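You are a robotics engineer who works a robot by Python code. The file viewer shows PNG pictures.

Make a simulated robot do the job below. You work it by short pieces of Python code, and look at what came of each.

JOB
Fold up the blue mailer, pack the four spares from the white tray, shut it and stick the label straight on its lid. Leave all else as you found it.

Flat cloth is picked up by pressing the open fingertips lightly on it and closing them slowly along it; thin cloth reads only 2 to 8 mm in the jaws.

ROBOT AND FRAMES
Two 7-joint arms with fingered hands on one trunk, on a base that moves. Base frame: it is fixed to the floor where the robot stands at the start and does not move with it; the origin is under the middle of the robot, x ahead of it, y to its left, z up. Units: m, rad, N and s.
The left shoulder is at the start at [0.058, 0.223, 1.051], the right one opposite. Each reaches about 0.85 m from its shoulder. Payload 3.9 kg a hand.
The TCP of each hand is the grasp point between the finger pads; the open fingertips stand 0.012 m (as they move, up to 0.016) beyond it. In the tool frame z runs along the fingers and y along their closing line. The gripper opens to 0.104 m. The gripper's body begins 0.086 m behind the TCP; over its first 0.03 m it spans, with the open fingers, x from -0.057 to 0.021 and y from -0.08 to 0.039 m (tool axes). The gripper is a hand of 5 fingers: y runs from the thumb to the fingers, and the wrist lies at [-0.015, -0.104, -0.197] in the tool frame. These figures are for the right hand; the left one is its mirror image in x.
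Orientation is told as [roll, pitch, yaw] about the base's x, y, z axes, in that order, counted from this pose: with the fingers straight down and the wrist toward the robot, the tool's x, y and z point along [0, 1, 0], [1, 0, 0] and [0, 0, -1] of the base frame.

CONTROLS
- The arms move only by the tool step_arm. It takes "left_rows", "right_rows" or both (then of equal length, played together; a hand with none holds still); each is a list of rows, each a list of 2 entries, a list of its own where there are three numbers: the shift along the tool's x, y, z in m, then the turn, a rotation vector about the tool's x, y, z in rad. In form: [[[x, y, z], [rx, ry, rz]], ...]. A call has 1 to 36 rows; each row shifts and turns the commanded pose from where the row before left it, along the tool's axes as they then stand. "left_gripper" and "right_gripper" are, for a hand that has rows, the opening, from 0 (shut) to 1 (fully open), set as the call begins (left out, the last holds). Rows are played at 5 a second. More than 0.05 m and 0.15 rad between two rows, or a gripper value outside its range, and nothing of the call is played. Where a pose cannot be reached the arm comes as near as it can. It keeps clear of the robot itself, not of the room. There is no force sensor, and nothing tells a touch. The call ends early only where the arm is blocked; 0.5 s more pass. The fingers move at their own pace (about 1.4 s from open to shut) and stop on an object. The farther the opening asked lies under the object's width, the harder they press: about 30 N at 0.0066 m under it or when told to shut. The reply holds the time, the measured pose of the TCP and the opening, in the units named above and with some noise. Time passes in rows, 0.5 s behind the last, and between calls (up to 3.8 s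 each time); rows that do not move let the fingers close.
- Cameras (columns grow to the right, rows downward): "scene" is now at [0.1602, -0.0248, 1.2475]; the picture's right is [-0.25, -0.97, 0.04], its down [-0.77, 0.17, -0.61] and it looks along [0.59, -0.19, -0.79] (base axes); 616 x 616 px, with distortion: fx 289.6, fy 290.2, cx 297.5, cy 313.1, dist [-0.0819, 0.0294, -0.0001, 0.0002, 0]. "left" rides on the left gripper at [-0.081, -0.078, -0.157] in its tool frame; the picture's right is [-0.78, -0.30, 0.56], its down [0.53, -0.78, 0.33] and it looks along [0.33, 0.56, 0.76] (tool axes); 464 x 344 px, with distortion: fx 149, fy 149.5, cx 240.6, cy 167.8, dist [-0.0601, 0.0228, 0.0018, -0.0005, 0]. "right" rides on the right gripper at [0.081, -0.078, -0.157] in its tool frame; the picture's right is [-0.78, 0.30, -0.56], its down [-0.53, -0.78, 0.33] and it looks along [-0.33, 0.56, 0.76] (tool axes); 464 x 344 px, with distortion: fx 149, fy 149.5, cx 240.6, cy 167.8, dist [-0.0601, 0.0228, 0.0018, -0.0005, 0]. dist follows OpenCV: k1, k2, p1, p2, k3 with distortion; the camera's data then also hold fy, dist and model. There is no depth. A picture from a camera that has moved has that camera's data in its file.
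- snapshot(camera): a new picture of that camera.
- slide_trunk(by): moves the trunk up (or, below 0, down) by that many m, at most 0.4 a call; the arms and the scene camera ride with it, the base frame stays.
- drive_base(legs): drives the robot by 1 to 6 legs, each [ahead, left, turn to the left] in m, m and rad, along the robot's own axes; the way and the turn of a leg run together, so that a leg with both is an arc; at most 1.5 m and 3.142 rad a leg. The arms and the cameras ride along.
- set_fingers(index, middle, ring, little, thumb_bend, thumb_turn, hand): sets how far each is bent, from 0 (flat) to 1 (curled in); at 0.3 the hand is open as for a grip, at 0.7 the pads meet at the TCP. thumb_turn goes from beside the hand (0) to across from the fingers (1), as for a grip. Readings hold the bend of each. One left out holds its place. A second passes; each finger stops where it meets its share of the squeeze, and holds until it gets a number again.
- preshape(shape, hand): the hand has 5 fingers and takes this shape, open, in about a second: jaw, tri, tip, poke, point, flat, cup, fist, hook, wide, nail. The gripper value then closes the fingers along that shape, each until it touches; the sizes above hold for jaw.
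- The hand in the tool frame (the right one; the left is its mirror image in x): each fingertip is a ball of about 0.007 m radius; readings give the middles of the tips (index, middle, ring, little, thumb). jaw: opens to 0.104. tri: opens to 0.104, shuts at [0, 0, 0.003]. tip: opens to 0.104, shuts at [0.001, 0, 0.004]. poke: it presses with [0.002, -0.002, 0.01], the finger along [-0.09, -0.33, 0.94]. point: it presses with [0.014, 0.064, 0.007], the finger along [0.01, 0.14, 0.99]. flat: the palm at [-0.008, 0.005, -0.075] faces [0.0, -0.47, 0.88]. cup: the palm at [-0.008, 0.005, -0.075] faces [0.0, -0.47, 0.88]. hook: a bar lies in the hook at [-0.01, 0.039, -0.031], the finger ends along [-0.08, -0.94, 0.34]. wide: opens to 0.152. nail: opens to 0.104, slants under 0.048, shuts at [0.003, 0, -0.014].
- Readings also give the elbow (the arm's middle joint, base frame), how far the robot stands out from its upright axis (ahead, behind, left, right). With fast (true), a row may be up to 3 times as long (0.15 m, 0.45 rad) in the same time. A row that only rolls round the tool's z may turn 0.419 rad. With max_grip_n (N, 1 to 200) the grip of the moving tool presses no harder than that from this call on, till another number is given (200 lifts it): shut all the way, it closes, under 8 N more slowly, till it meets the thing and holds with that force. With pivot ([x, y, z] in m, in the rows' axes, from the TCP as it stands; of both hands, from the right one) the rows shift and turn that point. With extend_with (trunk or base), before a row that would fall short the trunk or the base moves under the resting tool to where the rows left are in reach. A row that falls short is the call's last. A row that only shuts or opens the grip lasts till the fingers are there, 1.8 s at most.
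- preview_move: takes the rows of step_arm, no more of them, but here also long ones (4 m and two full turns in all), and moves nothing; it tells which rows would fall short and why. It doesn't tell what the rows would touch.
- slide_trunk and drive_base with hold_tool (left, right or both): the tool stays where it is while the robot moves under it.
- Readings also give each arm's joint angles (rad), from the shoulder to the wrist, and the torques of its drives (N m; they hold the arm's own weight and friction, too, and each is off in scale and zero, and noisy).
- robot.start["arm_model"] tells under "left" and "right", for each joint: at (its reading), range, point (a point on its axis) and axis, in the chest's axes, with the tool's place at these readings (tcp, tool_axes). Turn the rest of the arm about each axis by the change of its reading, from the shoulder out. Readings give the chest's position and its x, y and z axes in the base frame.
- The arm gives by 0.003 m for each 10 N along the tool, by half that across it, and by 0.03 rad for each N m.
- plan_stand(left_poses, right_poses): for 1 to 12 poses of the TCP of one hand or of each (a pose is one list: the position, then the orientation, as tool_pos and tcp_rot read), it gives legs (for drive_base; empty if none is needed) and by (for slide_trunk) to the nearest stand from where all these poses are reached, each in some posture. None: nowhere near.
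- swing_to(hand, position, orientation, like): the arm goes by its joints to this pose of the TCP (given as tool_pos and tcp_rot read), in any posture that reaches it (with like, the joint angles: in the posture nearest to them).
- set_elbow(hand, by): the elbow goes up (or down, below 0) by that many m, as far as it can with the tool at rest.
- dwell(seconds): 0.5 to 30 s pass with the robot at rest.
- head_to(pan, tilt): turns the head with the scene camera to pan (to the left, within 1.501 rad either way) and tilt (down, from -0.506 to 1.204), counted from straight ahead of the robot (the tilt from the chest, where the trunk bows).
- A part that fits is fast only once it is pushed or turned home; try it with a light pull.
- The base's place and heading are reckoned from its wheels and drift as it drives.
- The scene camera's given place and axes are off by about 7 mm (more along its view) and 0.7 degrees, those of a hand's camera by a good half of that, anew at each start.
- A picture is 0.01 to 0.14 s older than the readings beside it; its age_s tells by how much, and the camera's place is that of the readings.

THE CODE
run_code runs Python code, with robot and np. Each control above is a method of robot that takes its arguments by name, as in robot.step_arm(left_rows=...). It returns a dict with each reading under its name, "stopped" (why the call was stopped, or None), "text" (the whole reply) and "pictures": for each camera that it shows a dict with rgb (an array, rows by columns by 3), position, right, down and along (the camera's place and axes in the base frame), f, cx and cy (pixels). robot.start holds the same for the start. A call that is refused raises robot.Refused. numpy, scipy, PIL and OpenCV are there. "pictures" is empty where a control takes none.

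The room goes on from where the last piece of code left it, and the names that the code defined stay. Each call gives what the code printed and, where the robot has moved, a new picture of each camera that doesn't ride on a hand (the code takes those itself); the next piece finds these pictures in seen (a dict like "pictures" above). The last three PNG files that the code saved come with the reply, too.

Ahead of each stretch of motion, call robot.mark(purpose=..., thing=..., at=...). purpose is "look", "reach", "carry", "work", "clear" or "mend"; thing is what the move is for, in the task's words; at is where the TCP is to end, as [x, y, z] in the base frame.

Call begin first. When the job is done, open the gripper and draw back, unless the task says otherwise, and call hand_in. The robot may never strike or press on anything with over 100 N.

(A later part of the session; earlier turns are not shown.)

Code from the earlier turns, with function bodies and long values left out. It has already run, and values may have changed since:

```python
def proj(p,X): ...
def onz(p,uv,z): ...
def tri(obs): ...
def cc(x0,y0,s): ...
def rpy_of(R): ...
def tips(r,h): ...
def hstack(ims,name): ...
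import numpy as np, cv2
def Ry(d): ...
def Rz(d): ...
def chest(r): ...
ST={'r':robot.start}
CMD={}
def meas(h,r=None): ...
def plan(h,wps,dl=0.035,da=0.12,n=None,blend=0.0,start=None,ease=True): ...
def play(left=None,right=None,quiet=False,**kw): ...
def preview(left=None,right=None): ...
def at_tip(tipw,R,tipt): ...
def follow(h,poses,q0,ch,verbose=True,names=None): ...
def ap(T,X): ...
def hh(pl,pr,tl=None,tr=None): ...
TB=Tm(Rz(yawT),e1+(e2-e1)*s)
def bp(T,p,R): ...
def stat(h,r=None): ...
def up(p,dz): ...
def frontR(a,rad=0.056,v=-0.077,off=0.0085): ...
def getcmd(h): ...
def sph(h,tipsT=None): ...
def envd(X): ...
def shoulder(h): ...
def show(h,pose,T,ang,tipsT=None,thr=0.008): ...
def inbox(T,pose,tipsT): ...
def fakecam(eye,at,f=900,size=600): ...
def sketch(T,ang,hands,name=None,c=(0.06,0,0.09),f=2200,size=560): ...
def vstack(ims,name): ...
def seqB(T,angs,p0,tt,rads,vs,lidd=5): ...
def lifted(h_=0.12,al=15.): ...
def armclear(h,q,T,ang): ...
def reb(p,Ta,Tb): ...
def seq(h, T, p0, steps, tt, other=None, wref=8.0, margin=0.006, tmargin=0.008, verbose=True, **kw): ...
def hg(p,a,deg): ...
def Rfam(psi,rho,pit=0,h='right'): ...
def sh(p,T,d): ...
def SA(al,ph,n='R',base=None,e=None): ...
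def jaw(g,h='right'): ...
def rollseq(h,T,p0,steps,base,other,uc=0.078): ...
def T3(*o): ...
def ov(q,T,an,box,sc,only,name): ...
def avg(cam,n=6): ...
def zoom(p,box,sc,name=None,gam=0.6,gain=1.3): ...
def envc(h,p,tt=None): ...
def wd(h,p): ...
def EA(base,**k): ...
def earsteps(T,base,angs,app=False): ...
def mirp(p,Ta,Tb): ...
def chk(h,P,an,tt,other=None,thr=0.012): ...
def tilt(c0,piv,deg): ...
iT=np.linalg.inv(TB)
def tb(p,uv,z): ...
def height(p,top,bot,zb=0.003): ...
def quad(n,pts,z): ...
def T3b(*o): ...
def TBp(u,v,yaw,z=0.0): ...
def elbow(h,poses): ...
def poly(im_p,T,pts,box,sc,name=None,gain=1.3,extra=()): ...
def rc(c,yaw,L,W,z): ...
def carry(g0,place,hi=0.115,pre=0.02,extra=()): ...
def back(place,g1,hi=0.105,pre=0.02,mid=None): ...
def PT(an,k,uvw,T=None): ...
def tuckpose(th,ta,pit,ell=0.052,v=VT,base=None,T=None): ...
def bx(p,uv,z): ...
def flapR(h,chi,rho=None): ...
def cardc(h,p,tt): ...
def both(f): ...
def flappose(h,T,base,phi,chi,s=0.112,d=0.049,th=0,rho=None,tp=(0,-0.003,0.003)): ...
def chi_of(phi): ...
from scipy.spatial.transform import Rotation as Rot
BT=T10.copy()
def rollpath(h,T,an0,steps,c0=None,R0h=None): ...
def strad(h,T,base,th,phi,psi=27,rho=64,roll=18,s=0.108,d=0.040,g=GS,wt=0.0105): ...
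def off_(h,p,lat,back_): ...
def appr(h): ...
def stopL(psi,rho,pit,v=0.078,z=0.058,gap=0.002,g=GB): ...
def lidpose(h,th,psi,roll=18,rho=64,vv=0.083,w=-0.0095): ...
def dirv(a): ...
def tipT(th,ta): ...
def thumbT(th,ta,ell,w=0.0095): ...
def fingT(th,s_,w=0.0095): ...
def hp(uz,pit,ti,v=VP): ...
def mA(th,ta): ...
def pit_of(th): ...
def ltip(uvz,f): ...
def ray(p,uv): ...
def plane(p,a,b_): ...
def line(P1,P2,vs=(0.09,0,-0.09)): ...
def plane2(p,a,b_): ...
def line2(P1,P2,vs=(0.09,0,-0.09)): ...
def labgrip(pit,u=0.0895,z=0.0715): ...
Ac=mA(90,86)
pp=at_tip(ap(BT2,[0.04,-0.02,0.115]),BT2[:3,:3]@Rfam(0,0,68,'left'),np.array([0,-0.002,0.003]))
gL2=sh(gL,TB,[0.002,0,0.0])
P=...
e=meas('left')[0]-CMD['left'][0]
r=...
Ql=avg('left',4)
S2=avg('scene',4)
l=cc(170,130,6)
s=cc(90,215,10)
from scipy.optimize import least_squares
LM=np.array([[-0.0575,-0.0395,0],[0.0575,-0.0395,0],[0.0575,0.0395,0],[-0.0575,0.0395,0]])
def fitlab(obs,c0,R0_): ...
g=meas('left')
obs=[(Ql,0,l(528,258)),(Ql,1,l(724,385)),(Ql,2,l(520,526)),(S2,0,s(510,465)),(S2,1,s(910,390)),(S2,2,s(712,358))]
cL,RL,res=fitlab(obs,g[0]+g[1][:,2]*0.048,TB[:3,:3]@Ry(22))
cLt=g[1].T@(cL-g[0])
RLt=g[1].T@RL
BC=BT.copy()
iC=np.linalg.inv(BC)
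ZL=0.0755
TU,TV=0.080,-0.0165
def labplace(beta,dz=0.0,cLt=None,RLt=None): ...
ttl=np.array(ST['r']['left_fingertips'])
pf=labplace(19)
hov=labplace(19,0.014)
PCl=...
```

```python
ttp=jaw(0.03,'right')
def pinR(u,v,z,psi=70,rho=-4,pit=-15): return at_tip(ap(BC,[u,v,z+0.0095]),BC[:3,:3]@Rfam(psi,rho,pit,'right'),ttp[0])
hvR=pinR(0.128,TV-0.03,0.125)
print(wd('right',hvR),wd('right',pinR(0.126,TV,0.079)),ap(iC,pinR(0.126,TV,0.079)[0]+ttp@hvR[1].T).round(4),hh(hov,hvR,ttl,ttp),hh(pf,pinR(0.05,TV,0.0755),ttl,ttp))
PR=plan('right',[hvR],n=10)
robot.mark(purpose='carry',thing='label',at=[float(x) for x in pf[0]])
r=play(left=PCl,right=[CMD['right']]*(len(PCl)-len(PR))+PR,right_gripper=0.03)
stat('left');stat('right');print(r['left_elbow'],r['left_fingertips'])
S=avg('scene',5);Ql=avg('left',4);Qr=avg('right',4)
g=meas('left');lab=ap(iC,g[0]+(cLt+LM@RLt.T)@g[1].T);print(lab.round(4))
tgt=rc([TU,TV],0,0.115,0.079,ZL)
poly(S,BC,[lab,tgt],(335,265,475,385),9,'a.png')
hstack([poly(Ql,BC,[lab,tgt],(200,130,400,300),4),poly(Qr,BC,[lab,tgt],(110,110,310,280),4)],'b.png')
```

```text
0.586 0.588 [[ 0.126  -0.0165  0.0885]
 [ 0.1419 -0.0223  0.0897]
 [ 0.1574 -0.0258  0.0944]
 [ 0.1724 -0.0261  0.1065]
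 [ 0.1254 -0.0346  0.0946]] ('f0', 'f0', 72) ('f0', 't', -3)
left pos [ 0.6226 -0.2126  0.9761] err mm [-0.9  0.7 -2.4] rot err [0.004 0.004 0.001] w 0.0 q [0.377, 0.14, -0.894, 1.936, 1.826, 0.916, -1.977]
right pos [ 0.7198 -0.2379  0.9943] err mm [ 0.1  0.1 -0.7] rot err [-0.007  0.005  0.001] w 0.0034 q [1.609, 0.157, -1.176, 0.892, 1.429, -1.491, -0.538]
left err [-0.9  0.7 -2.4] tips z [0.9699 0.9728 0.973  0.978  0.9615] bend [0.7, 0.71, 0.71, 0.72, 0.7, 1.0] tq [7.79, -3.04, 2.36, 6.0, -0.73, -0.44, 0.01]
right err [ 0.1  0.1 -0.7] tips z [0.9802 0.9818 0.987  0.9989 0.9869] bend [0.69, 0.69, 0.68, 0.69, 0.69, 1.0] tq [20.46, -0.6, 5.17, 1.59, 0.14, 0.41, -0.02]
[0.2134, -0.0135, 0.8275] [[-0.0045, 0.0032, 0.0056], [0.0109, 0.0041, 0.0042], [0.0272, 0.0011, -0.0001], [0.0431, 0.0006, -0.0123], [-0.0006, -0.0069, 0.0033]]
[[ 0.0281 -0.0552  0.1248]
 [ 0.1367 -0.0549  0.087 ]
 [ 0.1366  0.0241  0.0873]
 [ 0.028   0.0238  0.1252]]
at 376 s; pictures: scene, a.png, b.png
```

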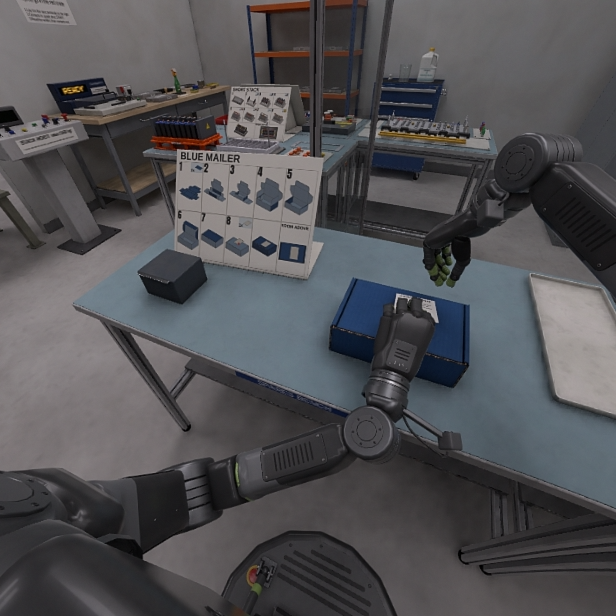

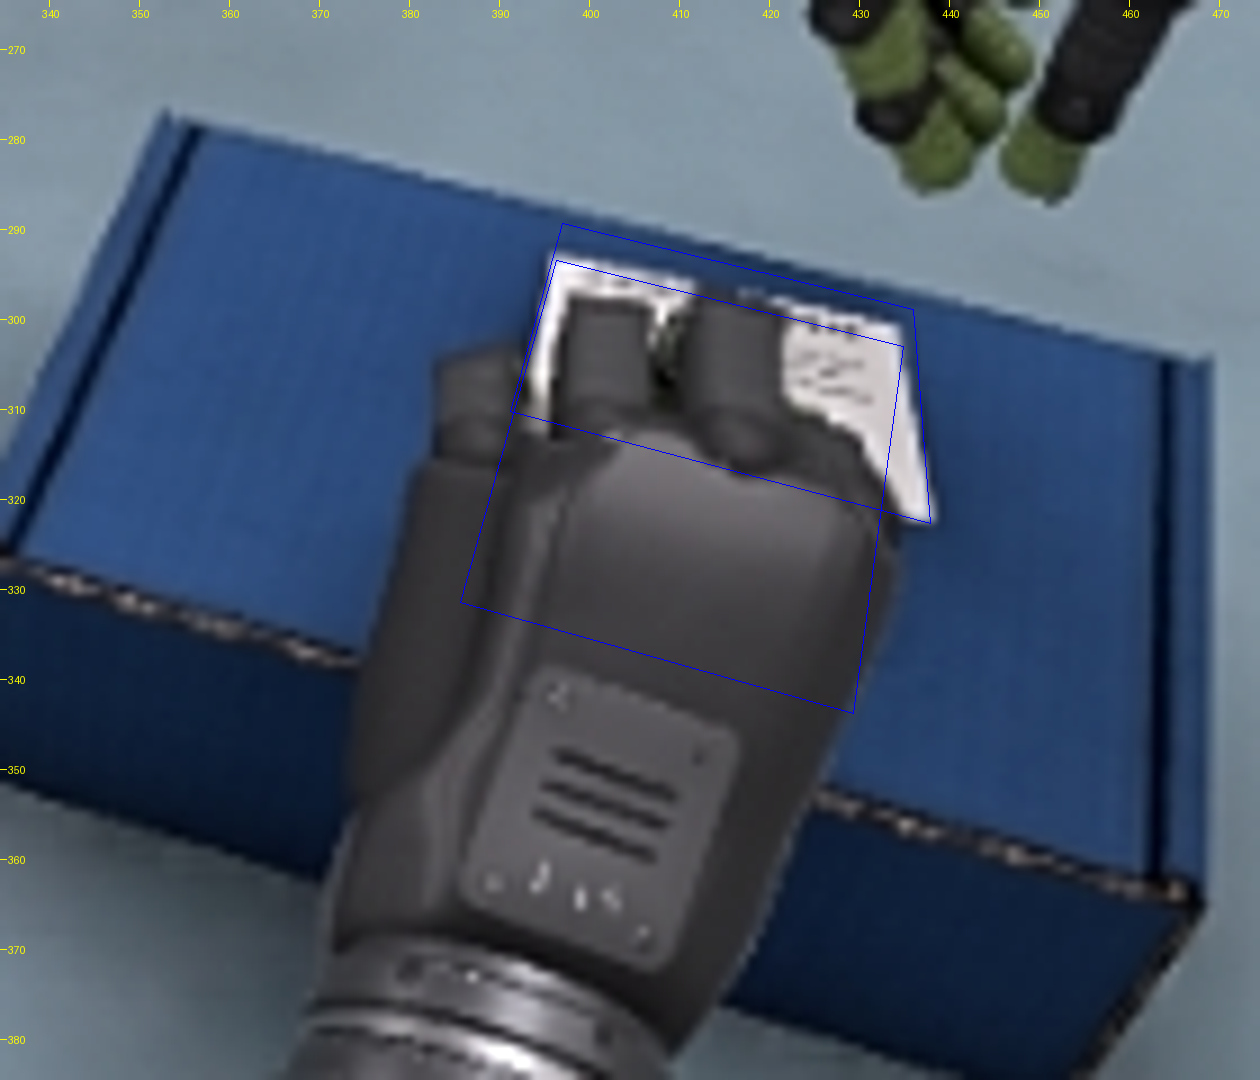

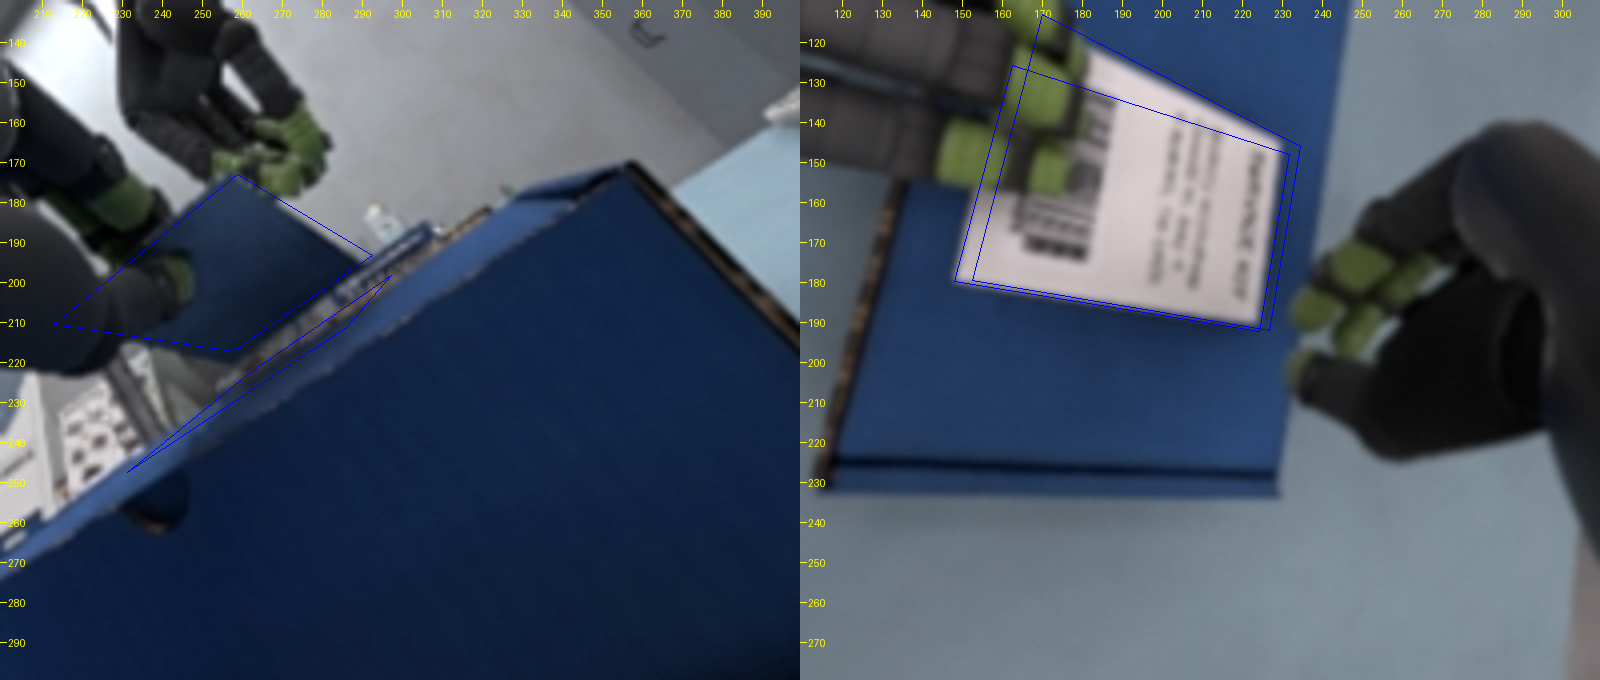

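```python
s=cc(335,265,9);l=cc(200,130,4);q=cc(110-200,110,4)
obs=[(S,2,s(551,253)),(S,1,s(903,325)),(S,0,s(936,524)),(Qr,0,q(954,285)),(Qr,1,q(1260,327)),(Qr,2,q(1290,146)),(Ql,0,l(234,170)),(Ql,1,l(362,262)),(Ql,2,l(225,358))]
cL,RL,res=fitlab(obs,g[0]+g[1]@cLt,g[1]@RLt);print(res)
print('label rpy in box',Rot.from_matrix(BC[:3,:3].T@RL).as_euler('xyz',degrees=True).round(1),ap(iC,cL+LM@RL.T).round(4))
cLt2=g[1].T@(cL-g[0]);RLt2=g[1].T@RL
for uv in ((835,461),(1275,473),(1280,497),(1348,0),(820,490),(893,190)): print(ap(iC,onz(Qr,q(*uv),0.854+0.0755)).round(4))
for uv in ((167,110),(1213,357),(1205,905),(197,128),(1167,360),(1155,880),(10,550)): print('S',ap(iC,onz(S,s(*uv),0.854+0.0755)).round(4))
X,e=tri([(Ql,l(630,163)),(Qr,q(822,483)),(S,s(1200,900))]);print(ap(iC,X),e)
print('lid front',line2(plane2(Ql,l(10,545),l(505,205)),plane2(Qr,q(900,200),q(838,455))))
```

```text
[-0.1 -1.2  0.2 -0.3  0.2  1.   0.4 -0.7  0.1 -0.4 -0.8 -1.6  0.  -0.6  1.7 -0.8  0.8  0.2]
label rpy in box [-0.2 20.2  1.6] [[ 0.0245 -0.0565  0.1262]
 [ 0.1323 -0.0535  0.0865]
 [ 0.1301  0.0255  0.0862]
 [ 0.0222  0.0225  0.1259]]
[ 0.0033 -0.1154  0.0755]
[ 0.1556 -0.1133  0.0755]
[ 0.1598 -0.1231  0.0755]
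[0.1543 0.1089 0.0755]
[ 0.0016 -0.124   0.0755]
[-0.0015 -0.0303  0.0755]
S [0.1585 0.1236 0.0755]
S [ 0.1607 -0.1231  0.0755]
S [-0.0006 -0.123   0.0755]
S [0.1543 0.1147 0.0755]
S [ 0.1556 -0.1132  0.0755]
S [ 0.002  -0.1139  0.0755]
S [0.0017 0.1139 0.0755]
[ 0.0017 -0.1232  0.0728] [array([-1.4,  0.2]), array([0.3, 0.4]), array([0. , 0.5])]
lid front [[0.0021, 0.0774], [0.0039, 0.0781], [0.0058, 0.0787]]
at 376 s; pictures: none, as the robot has not moved
```

```python
BC=BC.copy();BC[:3,:3]=BC[:3,:3]@Rz(0.4);iC=np.linalg.inv(BC)
cLt,RLt=cLt2,RLt2
TV=-0.0172
pf=labplace(17.5,0.0008)
print(show('left',pf,BC,Ac,ttl,thr=0.025),show('left',pf,BC,Ac,jaw(0.1,'left'),thr=0.025))
PLd=plan('left',[pf],n=4);PLd+= [pf]*3
pin=pinR(0.1245,TV,0.0775)
PRd=plan('right',[up(pin,0.022)],n=4)+[up(pin,0.011),up(pin,0.004),pin]
robot.mark(purpose='work',thing='label',at=[float(x) for x in pf[0]])
r=play(left=PLd,right=PRd)
stat('left');stat('right');print(ap(iC,tips(r,'right')).round(4)[:2])
S=avg('scene',4);Ql=avg('left',4);Qr=avg('right',4)
g=meas('left');lab=ap(iC,g[0]+(cLt+LM@RLt.T)@g[1].T);print(lab.round(4))
tgt=rc([TU,TV],0,0.115,0.079,ZL)
hstack([poly(Ql,BC,[lab],(200,130,400,300),4),poly(Qr,BC,[lab,tgt],(110,110,310,280),4)],'b.png')
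```

```text
F:t 11 lid:t 11 tuck:t 10 F:t 8 lid:t 8 tuck:t 7
left pos [ 0.6258 -0.2123  0.9608] err mm [-1.6 -0.  -1.2] rot err [ 0.003  0.006 -0.001] w 0.0 q [0.375, 0.169, -0.909, 1.876, 1.728, 0.888, -1.843]
right pos [ 0.7124 -0.2093  0.9485] err mm [ 0.3 -0.8  1. ] rot err [-0.003  0.002  0.004] w 0.0036 q [1.55, 0.11, -1.23, 0.892, 1.412, -1.401, -0.511]
left err [-1.6 -0.  -1.2] tips z [0.9561 0.9579 0.9578 0.9625 0.9462] bend [0.7, 0.71, 0.71, 0.72, 0.7, 1.0] tq [7.97, -3.14, 2.88, 6.18, -0.71, -0.23, 0.01]
right err [ 0.3 -0.8  1. ] tips z [0.9354 0.9361 0.9413 0.9532 0.941 ] bend [0.69, 0.69, 0.68, 0.69, 0.69, 1.0] tq [18.91, -0.13, 4.62, 1.71, 0.03, 0.23, 0.04]
[[ 0.1246 -0.0185  0.0884]
 [ 0.1405 -0.0245  0.0891]]
[[ 0.0262 -0.0565  0.11  ]
 [ 0.1357 -0.0565  0.0748]
 [ 0.1358  0.0225  0.0751]
 [ 0.0263  0.0225  0.1103]]
at 378 s; pictures: scene, b.png
```

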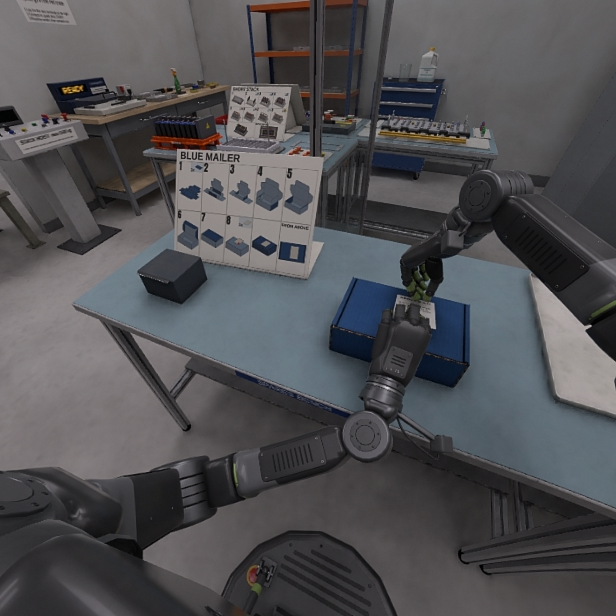

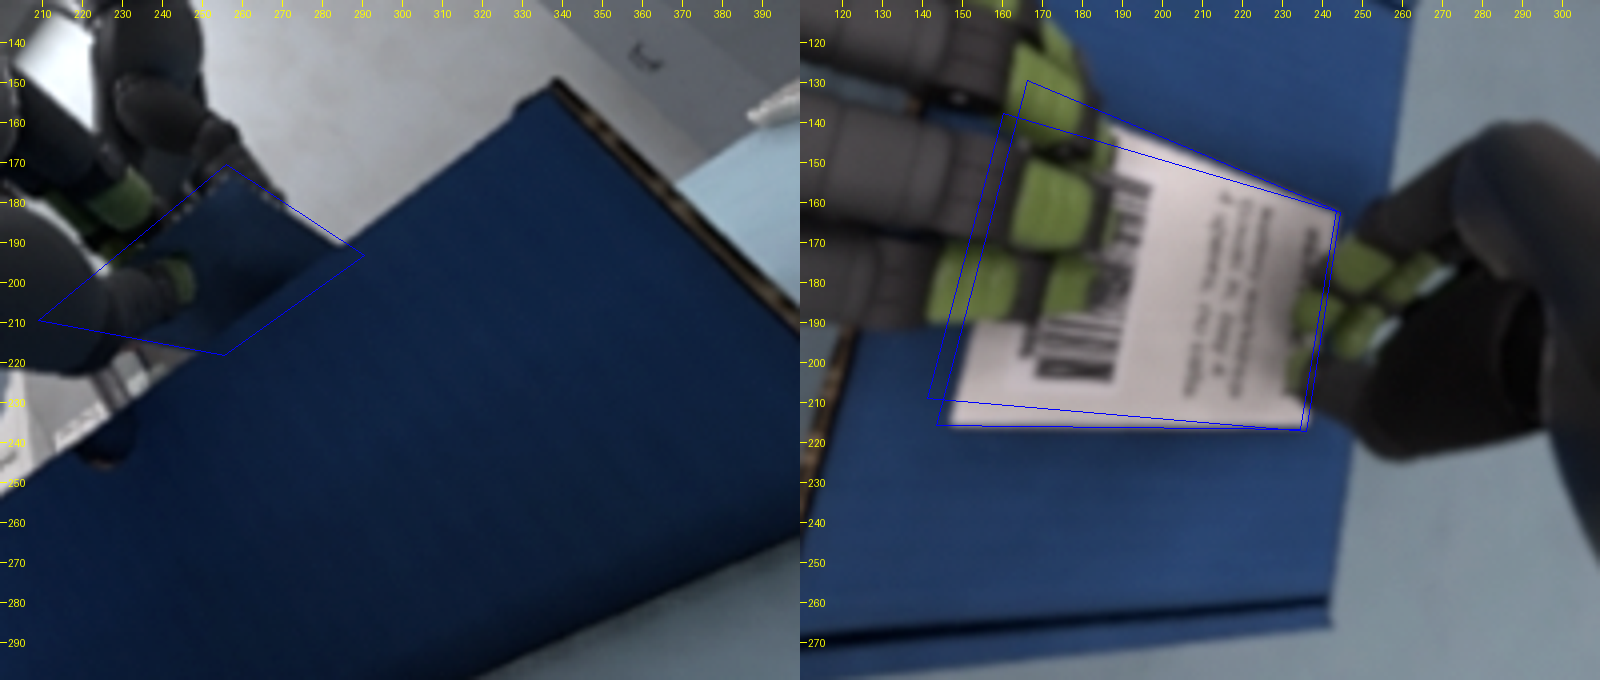

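```python
pl0=CMD['left'];pr0=CMD['right']
PLr=[pl0,pl0,pl0]+[sh(pl0,BC,[du,0,dz]) for du,dz in ((-0.006,-0.001),(-0.014,-0.003),(-0.026,-0.004),(-0.045,0.0),(-0.065,0.008))]
PRr=[up(pr0,dz) for dz in (-0.001,-0.0015,-0.0015,-0.002,-0.003,-0.004,-0.005,-0.005)]
for p in PLr[3:]: print(show('left',p,BC,Ac,jaw(0.14,'left'),thr=0.02))
r=play(left=PLr,right=PRr,left_gripper=0.14)
stat('left');stat('right');print(ap(iC,tips(r,'right')).round(4)[:2])
S=avg('scene',4);Ql=avg('left',4);Qr=avg('right',4)
poly(S,BC,[tgt],(335,265,475,385),9,'a.png')
hstack([poly(Ql,BC,[tgt],(200,130,400,300),4),poly(Qr,BC,[tgt],(110,110,310,280),4)],'b.png')
```

```text
F:t 7 lid:t 6 tuck:t 6
F:t 6 lid:t 5 tuck:t 5
F:t 7 lid:t 6 tuck:t 5
F:t 13 lid:t 14 tuck:t 14

left pos [ 0.5621 -0.2239  0.9693] err mm [-1.  -2.  -0.7] rot err [ 0.004  0.007 -0.   ] w 0.0135 q [0.258, 0.192, -0.984, 2.051, 1.679, 0.956, -1.948]
right pos [ 0.7128 -0.2086  0.943 ] err mm [ 0.7 -0.1  0.5] rot err [-0.002  0.003  0.004] w 0.0042 q [1.539, 0.108, -1.232, 0.885, 1.408, -1.393, -0.517]
left err [-1.  -2.  -0.7] tips z [0.9738 0.977  0.979  0.9865 0.9467] bend [0.64, 0.64, 0.65, 0.64, 0.65, 1.0] tq [5.73, -2.97, 2.12, 5.93, -0.76, -0.34, 0.01]
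right err [ 0.7 -0.1  0.5] tips z [0.9299 0.9306 0.9358 0.9477 0.9355] bend [0.7, 0.69, 0.68, 0.69, 0.68, 1.0] tq [18.39, -0.59, 3.99, 1.14, 0.15, -0.04, -0.01]
[[ 0.1251 -0.0179  0.0829]
 [ 0.141  -0.0239  0.0836]]
at 381 s; pictures: scene, a.png, b.png
```

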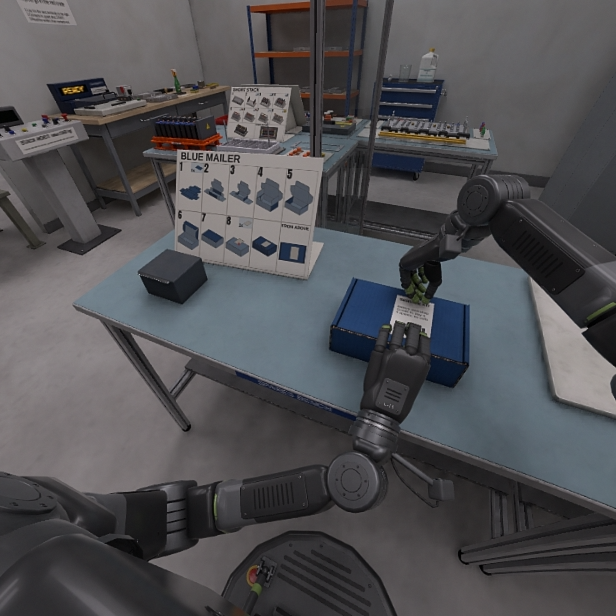

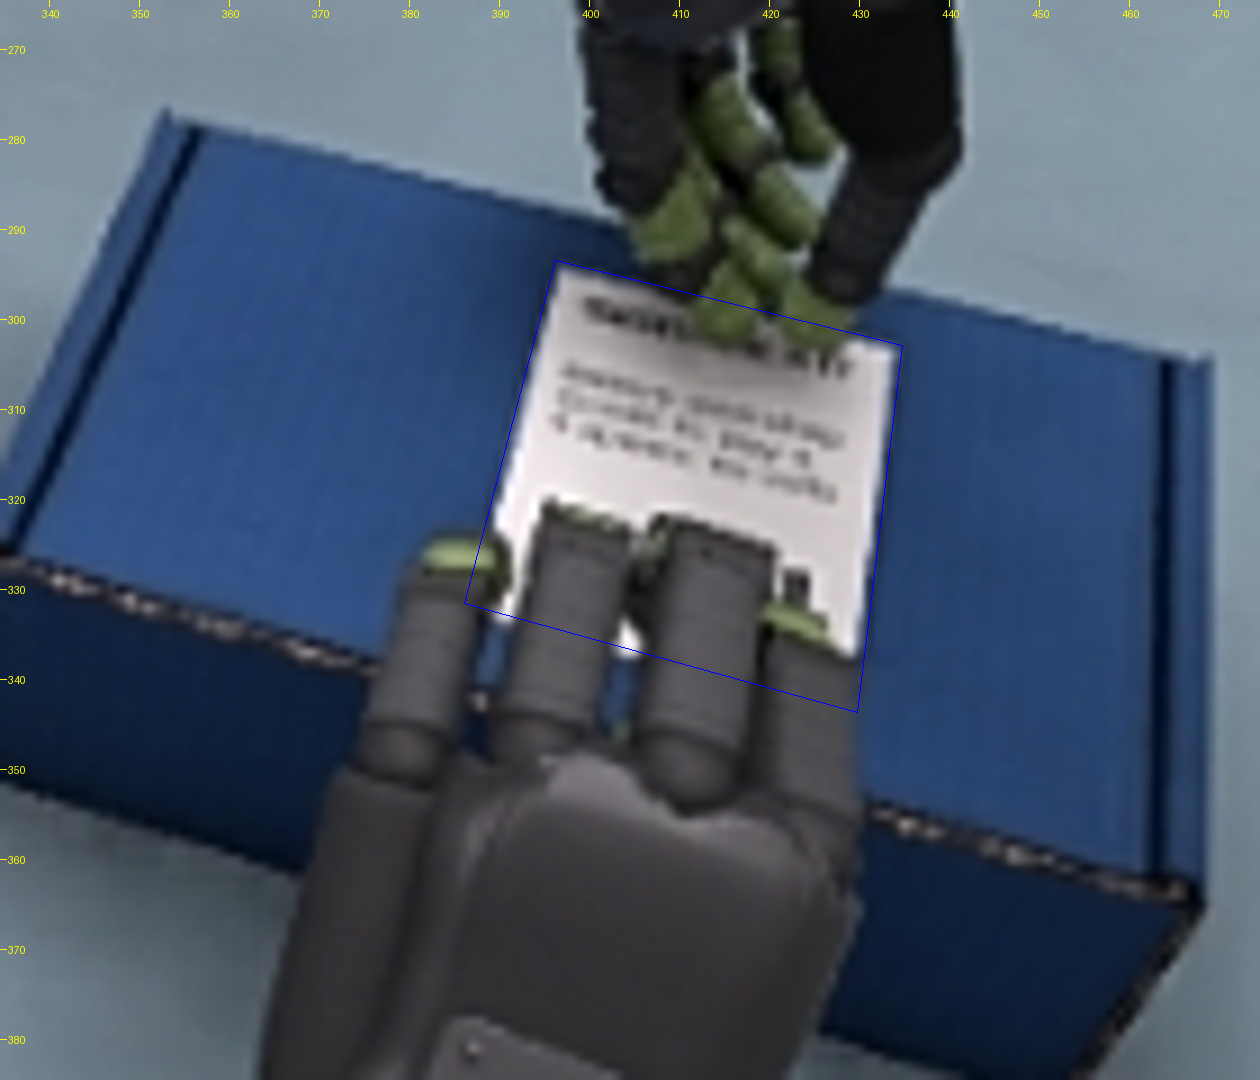

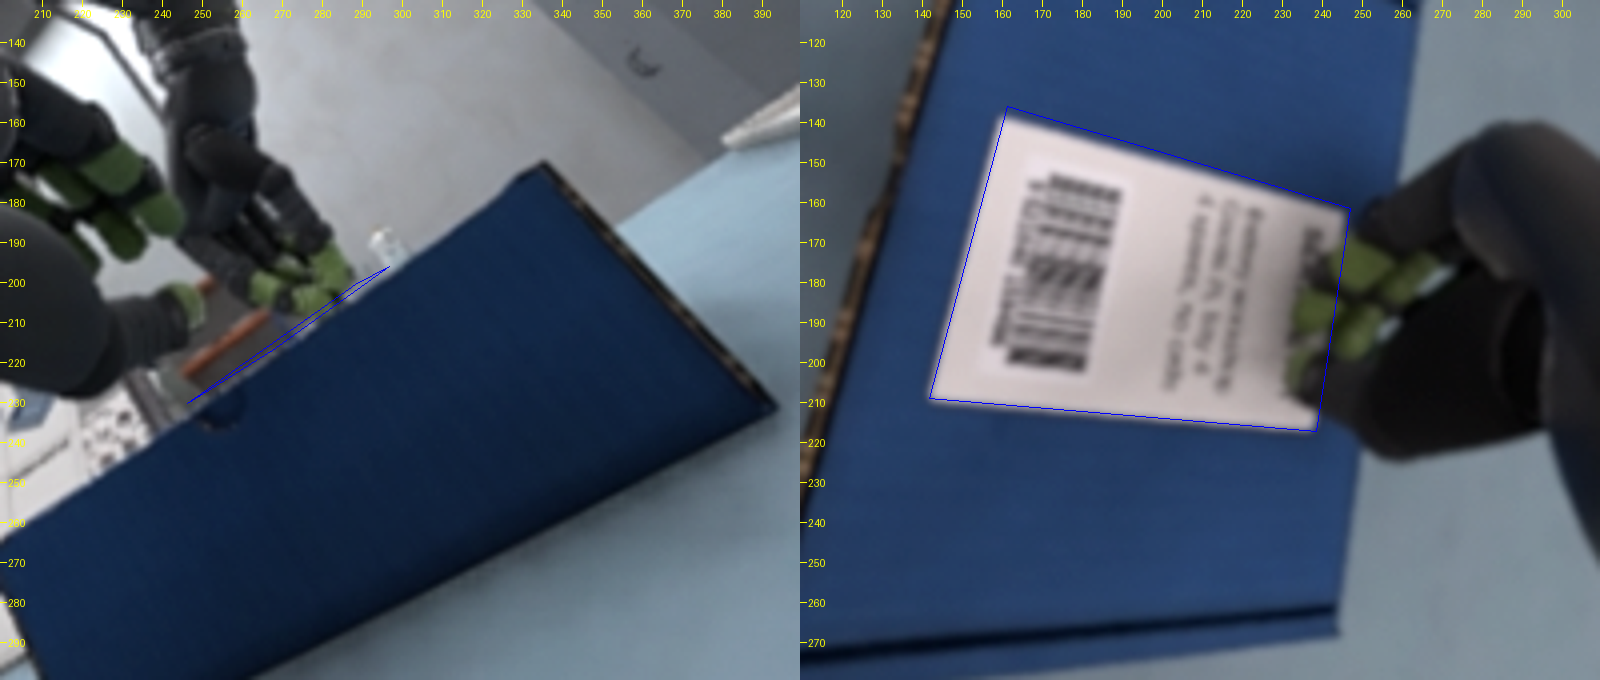

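```python
restL=bp(BC,[-0.06,0.2,0.17],Rfam(10,0,55,'left'))
PLb=plan('left',[sh(CMD['left'],BC,[-0.02,0.02,0.03]),restL],n=12,blend=0.03)
spots=[(0.072,TV+0.003,0.068,3),(0.036,TV+0.028,0.0685,1),(0.036,TV-0.022,0.0685,1),(0.110,TV-0.022,0.070,1),(0.110,TV+0.028,0.070,1)]
def dab(prev,sp):
    u,v,z,hold=sp
    m=((prev[0]+u)/2,(prev[1]+v)/2)
    return [pinR(prev[0],prev[1],0.081),pinR(*m,0.087),pinR(u,v,0.081),pinR(u,v,0.074)]+[pinR(u,v,z)]*(hold+1)
P1=dab((0.1245,TV),spots[0])
print([hh(a,b_,jaw(0.6,'left'),ttp)[2] for a,b_ in zip(PLb,P1)])
rr=preview(left=PLb)
robot.mark(purpose='work',thing='label',at=[float(x) for x in P1[-1][0]])
r=play(left=PLb,right=P1+[P1[-1]]*(len(PLb)-len(P1)),left_gripper=0.6)
stat('right');print(ap(iC,tips(r,'right')).round(4)[:2])
S=avg('scene',3);Qr=avg('right',3)
poly(S,BC,[tgt],(325,265,475,395),8,'a.png')
poly(Qr,BC,[tgt],(130,110,330,300),4,'b.png')
```

```text
[88, 75, 57, 59, 69, 85, 103, 122]
left hand would fall short: row 7, 8, 9, 10, 11, 12 (row 7: joint 4 at its end (1 is at the shoulder); short by 0.006 m and 0.017 rad; the last pose is in reach with the trunk moved by 0.1 m; with extend_with the robot looks for a place from which the rows are in reach)
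left fingertips at the last pose, as now bent (base frame): [[0.504, -0.019, 1.032], [0.505, -0.003, 1.033], [0.502, 0.015, 1.035], [0.494, 0.03, 1.044], [0.487, -0.012, 1.009]]
left pos [ 0.5155 -0.1125  1.0105] err mm [ 22.1 -99.6 -13.5] rot err [ 0.069 -0.176  0.071] w 0.0625 q [0.187, 0.548, -0.745, 2.51, 2.258, 0.988, -2.169]
right pos [ 0.6597 -0.2135  0.9393] err mm [-0.1 -0.1  1.3] rot err [-0.002  0.003  0.004] w 0.0035 q [1.482, 0.234, -1.23, 1.237, 1.368, -1.419, -0.3]
right err [-0.1 -0.1  1.3] tips z [0.9262 0.9269 0.9321 0.944  0.9318] bend [0.7, 0.69, 0.68, 0.69, 0.68, 1.0] tq [16.83, -0.19, 4.82, 0.77, -0.21, 0.18, -0.06]
[[ 0.0711 -0.0169  0.0792]
 [ 0.0878 -0.0208  0.0799]]
at 383 s; pictures: scene, a.png, b.png
```

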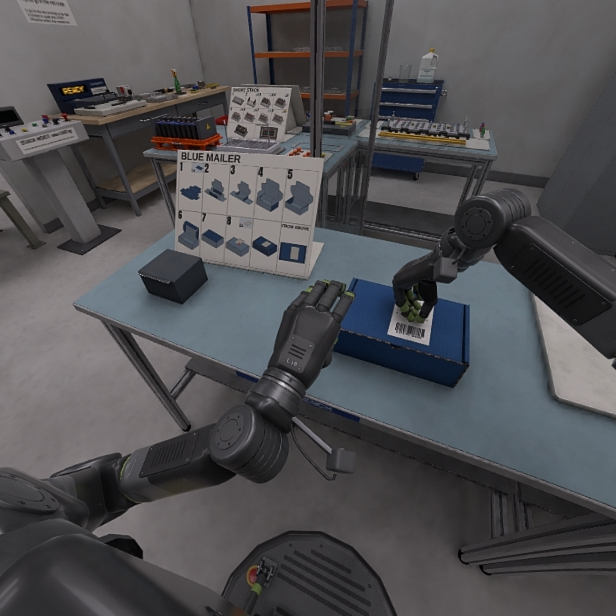

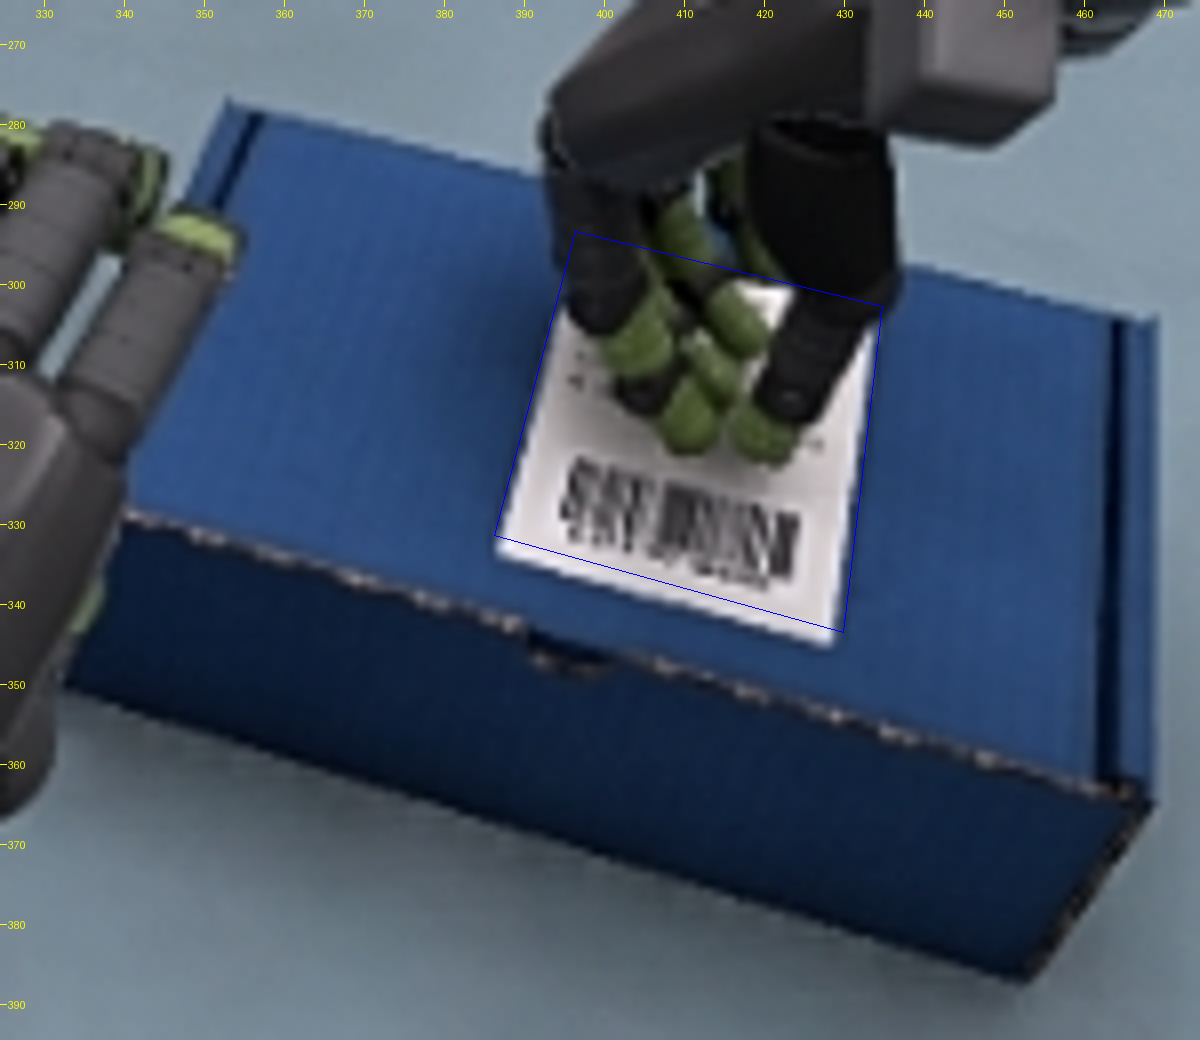

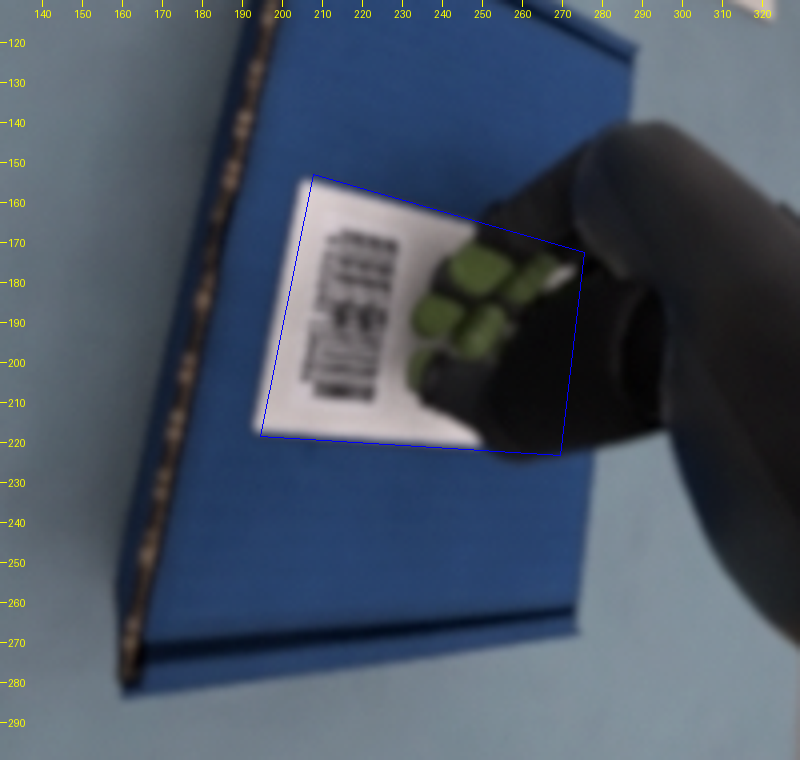

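```python
CMD['left'],e=getcmd('left');print(e,ap(iC,CMD['left'][0]).round(3))
print(getcmd('right')[1],ap(iC,CMD['right'][0]).round(4))
r=play(right=[up(CMD['right'],-0.002),up(CMD['right'],-0.0035),up(CMD['right'],-0.0035)])
stat('right');print(ap(iC,tips(r,'right')).round(4)[:2])
Ql=avg('left',3);zoom(Ql,(230,130,464,344),4,'b.png',gam=0.55,gain=1.3)
```

```text
0.0010251237507017397 [-0.05   0.099  0.157]
0.0010513734821633314 [ 0.0748 -0.0229  0.084 ]
right pos [ 0.6598 -0.2135  0.9389] err mm [ 0.  -0.1  4.4] rot err [-0.     0.002  0.004] w 0.004 q [1.48, 0.236, -1.23, 1.241, 1.367, -1.415, -0.298]
right err [ 0.  -0.1  4.4] tips z [0.9268 0.9265 0.9317 0.9436 0.9314] bend [0.7, 0.69, 0.68, 0.69, 0.68, 1.0] tq [14.26, -0.03, 3.85, 1.18, 0.0, 0.12, -0.04]
[[ 0.0716 -0.0152  0.0798]
 [ 0.0879 -0.0208  0.0795]]
at 383 s; pictures: scene, b.png
```

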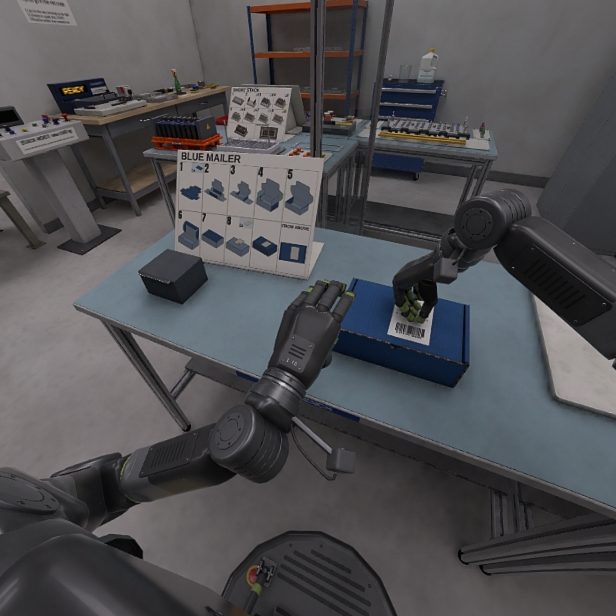

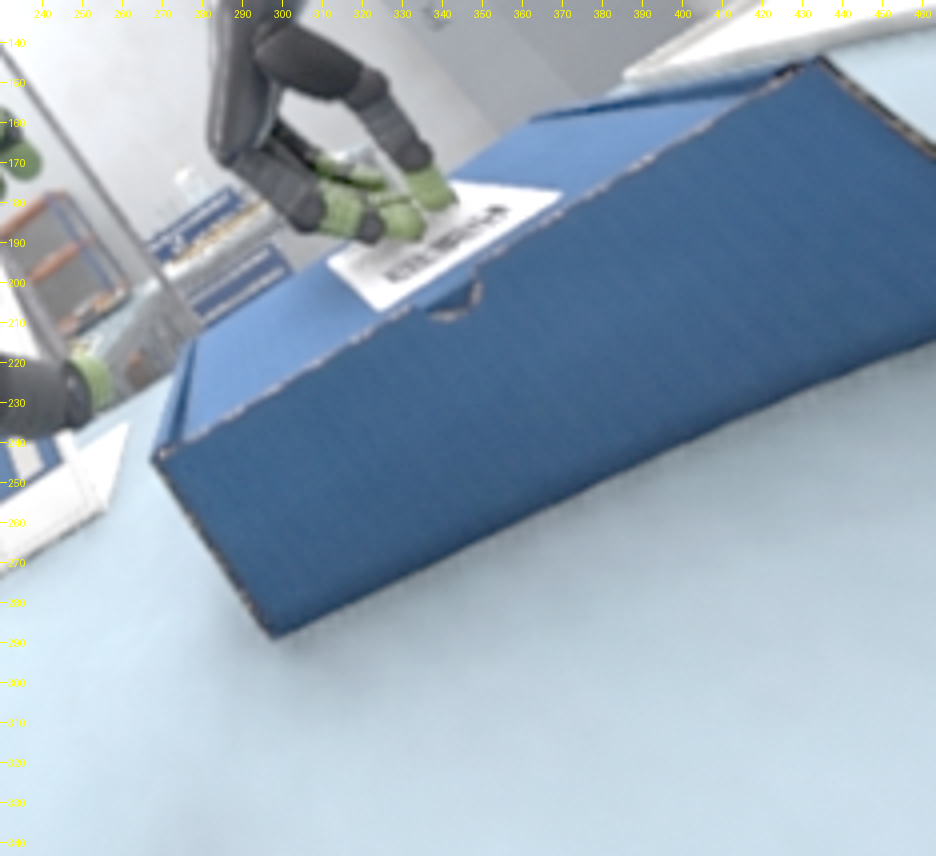

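```python
spots=[(0.036,TV+0.025,0.0655,0),(0.036,TV-0.022,0.0655,0),(0.110,TV-0.022,0.0685,0),(0.110,TV+0.025,0.0685,0)]
def dab(prev,sp):
    u,v,z,hold=sp
    m=((prev[0]+u)/2,(prev[1]+v)/2)
    return [pinR(prev[0],prev[1],0.080),pinR(*m,0.087),pinR(u,v,0.080),pinR(u,v,0.071),pinR(u,v,z),pinR(u,v,z)]
P=[];prev=(0.072,TV+0.003)
for sp in spots: P+=dab(prev,sp);prev=sp[:2]
print(min(hh(CMD['left'],p,jaw(0.6,'left'),ttp)[2] for p in P))
restR=bp(BC,[0.03,-0.24,0.19],Rfam(45,10,5,'right'))
Pout=plan('right',[up(P[-1],0.05),restR],dl=0.04,blend=0.03,start=P[-1])
rr=preview(right=P+Pout)
robot.mark(purpose='work',thing='label',at=[float(x) for x in P[-1][0]])
r=play(right=P)
stat('right')
robot.mark(purpose='clear',thing='label',at=[float(x) for x in restR[0]])
r=play(right=Pout[:2]);
Qr0=avg('right',3)
r=play(right=Pout[2:],right_gripper=0.7)
S=avg('scene',6);Ql=avg('left',4);Qr=avg('right',4)
zoom(S,(320,268,480,395),8,'a.png',gam=0.7,gain=1.2)
hstack([zoom(Ql,(230,130,464,344),3,None,gam=0.55,gain=1.3),zoom(Qr0,(110,100,330,314),3,None,gam=0.7,gain=1.2)],'b.png')
```

```text
70
every row is in reach
right fingertips at the last pose, as now bent (base frame): [[0.647, -0.426, 1.043], [0.662, -0.434, 1.039], [0.675, -0.445, 1.04], [0.69, -0.454, 1.049], [0.641, -0.443, 1.04]]
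right pos [ 0.694  -0.1848  0.941 ] err mm [-0.1  1.2  2.5] rot err [-0.     0.002  0.004] w 0.0039 q [1.527, 0.086, -1.229, 0.946, 1.379, -1.393, -0.438]
right err [-0.1  1.2  2.5] tips z [0.929  0.9286 0.9338 0.9457 0.9335] bend [0.7, 0.69, 0.68, 0.69, 0.68, 1.0] tq [17.8, -0.19, 4.12, 1.08, -0.16, 0.12, -0.09]
right pos [ 0.6902 -0.2033  0.9909] err mm [-0.8 -0.6  0.6] rot err [-0.     0.003  0.005] w 0.0046 q [1.599, 0.152, -1.204, 1.021, 1.442, -1.45, -0.38]
right pos [ 0.6457 -0.4358  1.0439] err mm [-2.  -1.1 -0.1] rot err [-0.003 -0.001 -0.001] w 0.0719 q [1.346, 0.96, -0.873, 1.662, 1.689, -1.33, -0.089]
at 392 s; pictures: scene, a.png, b.png
```

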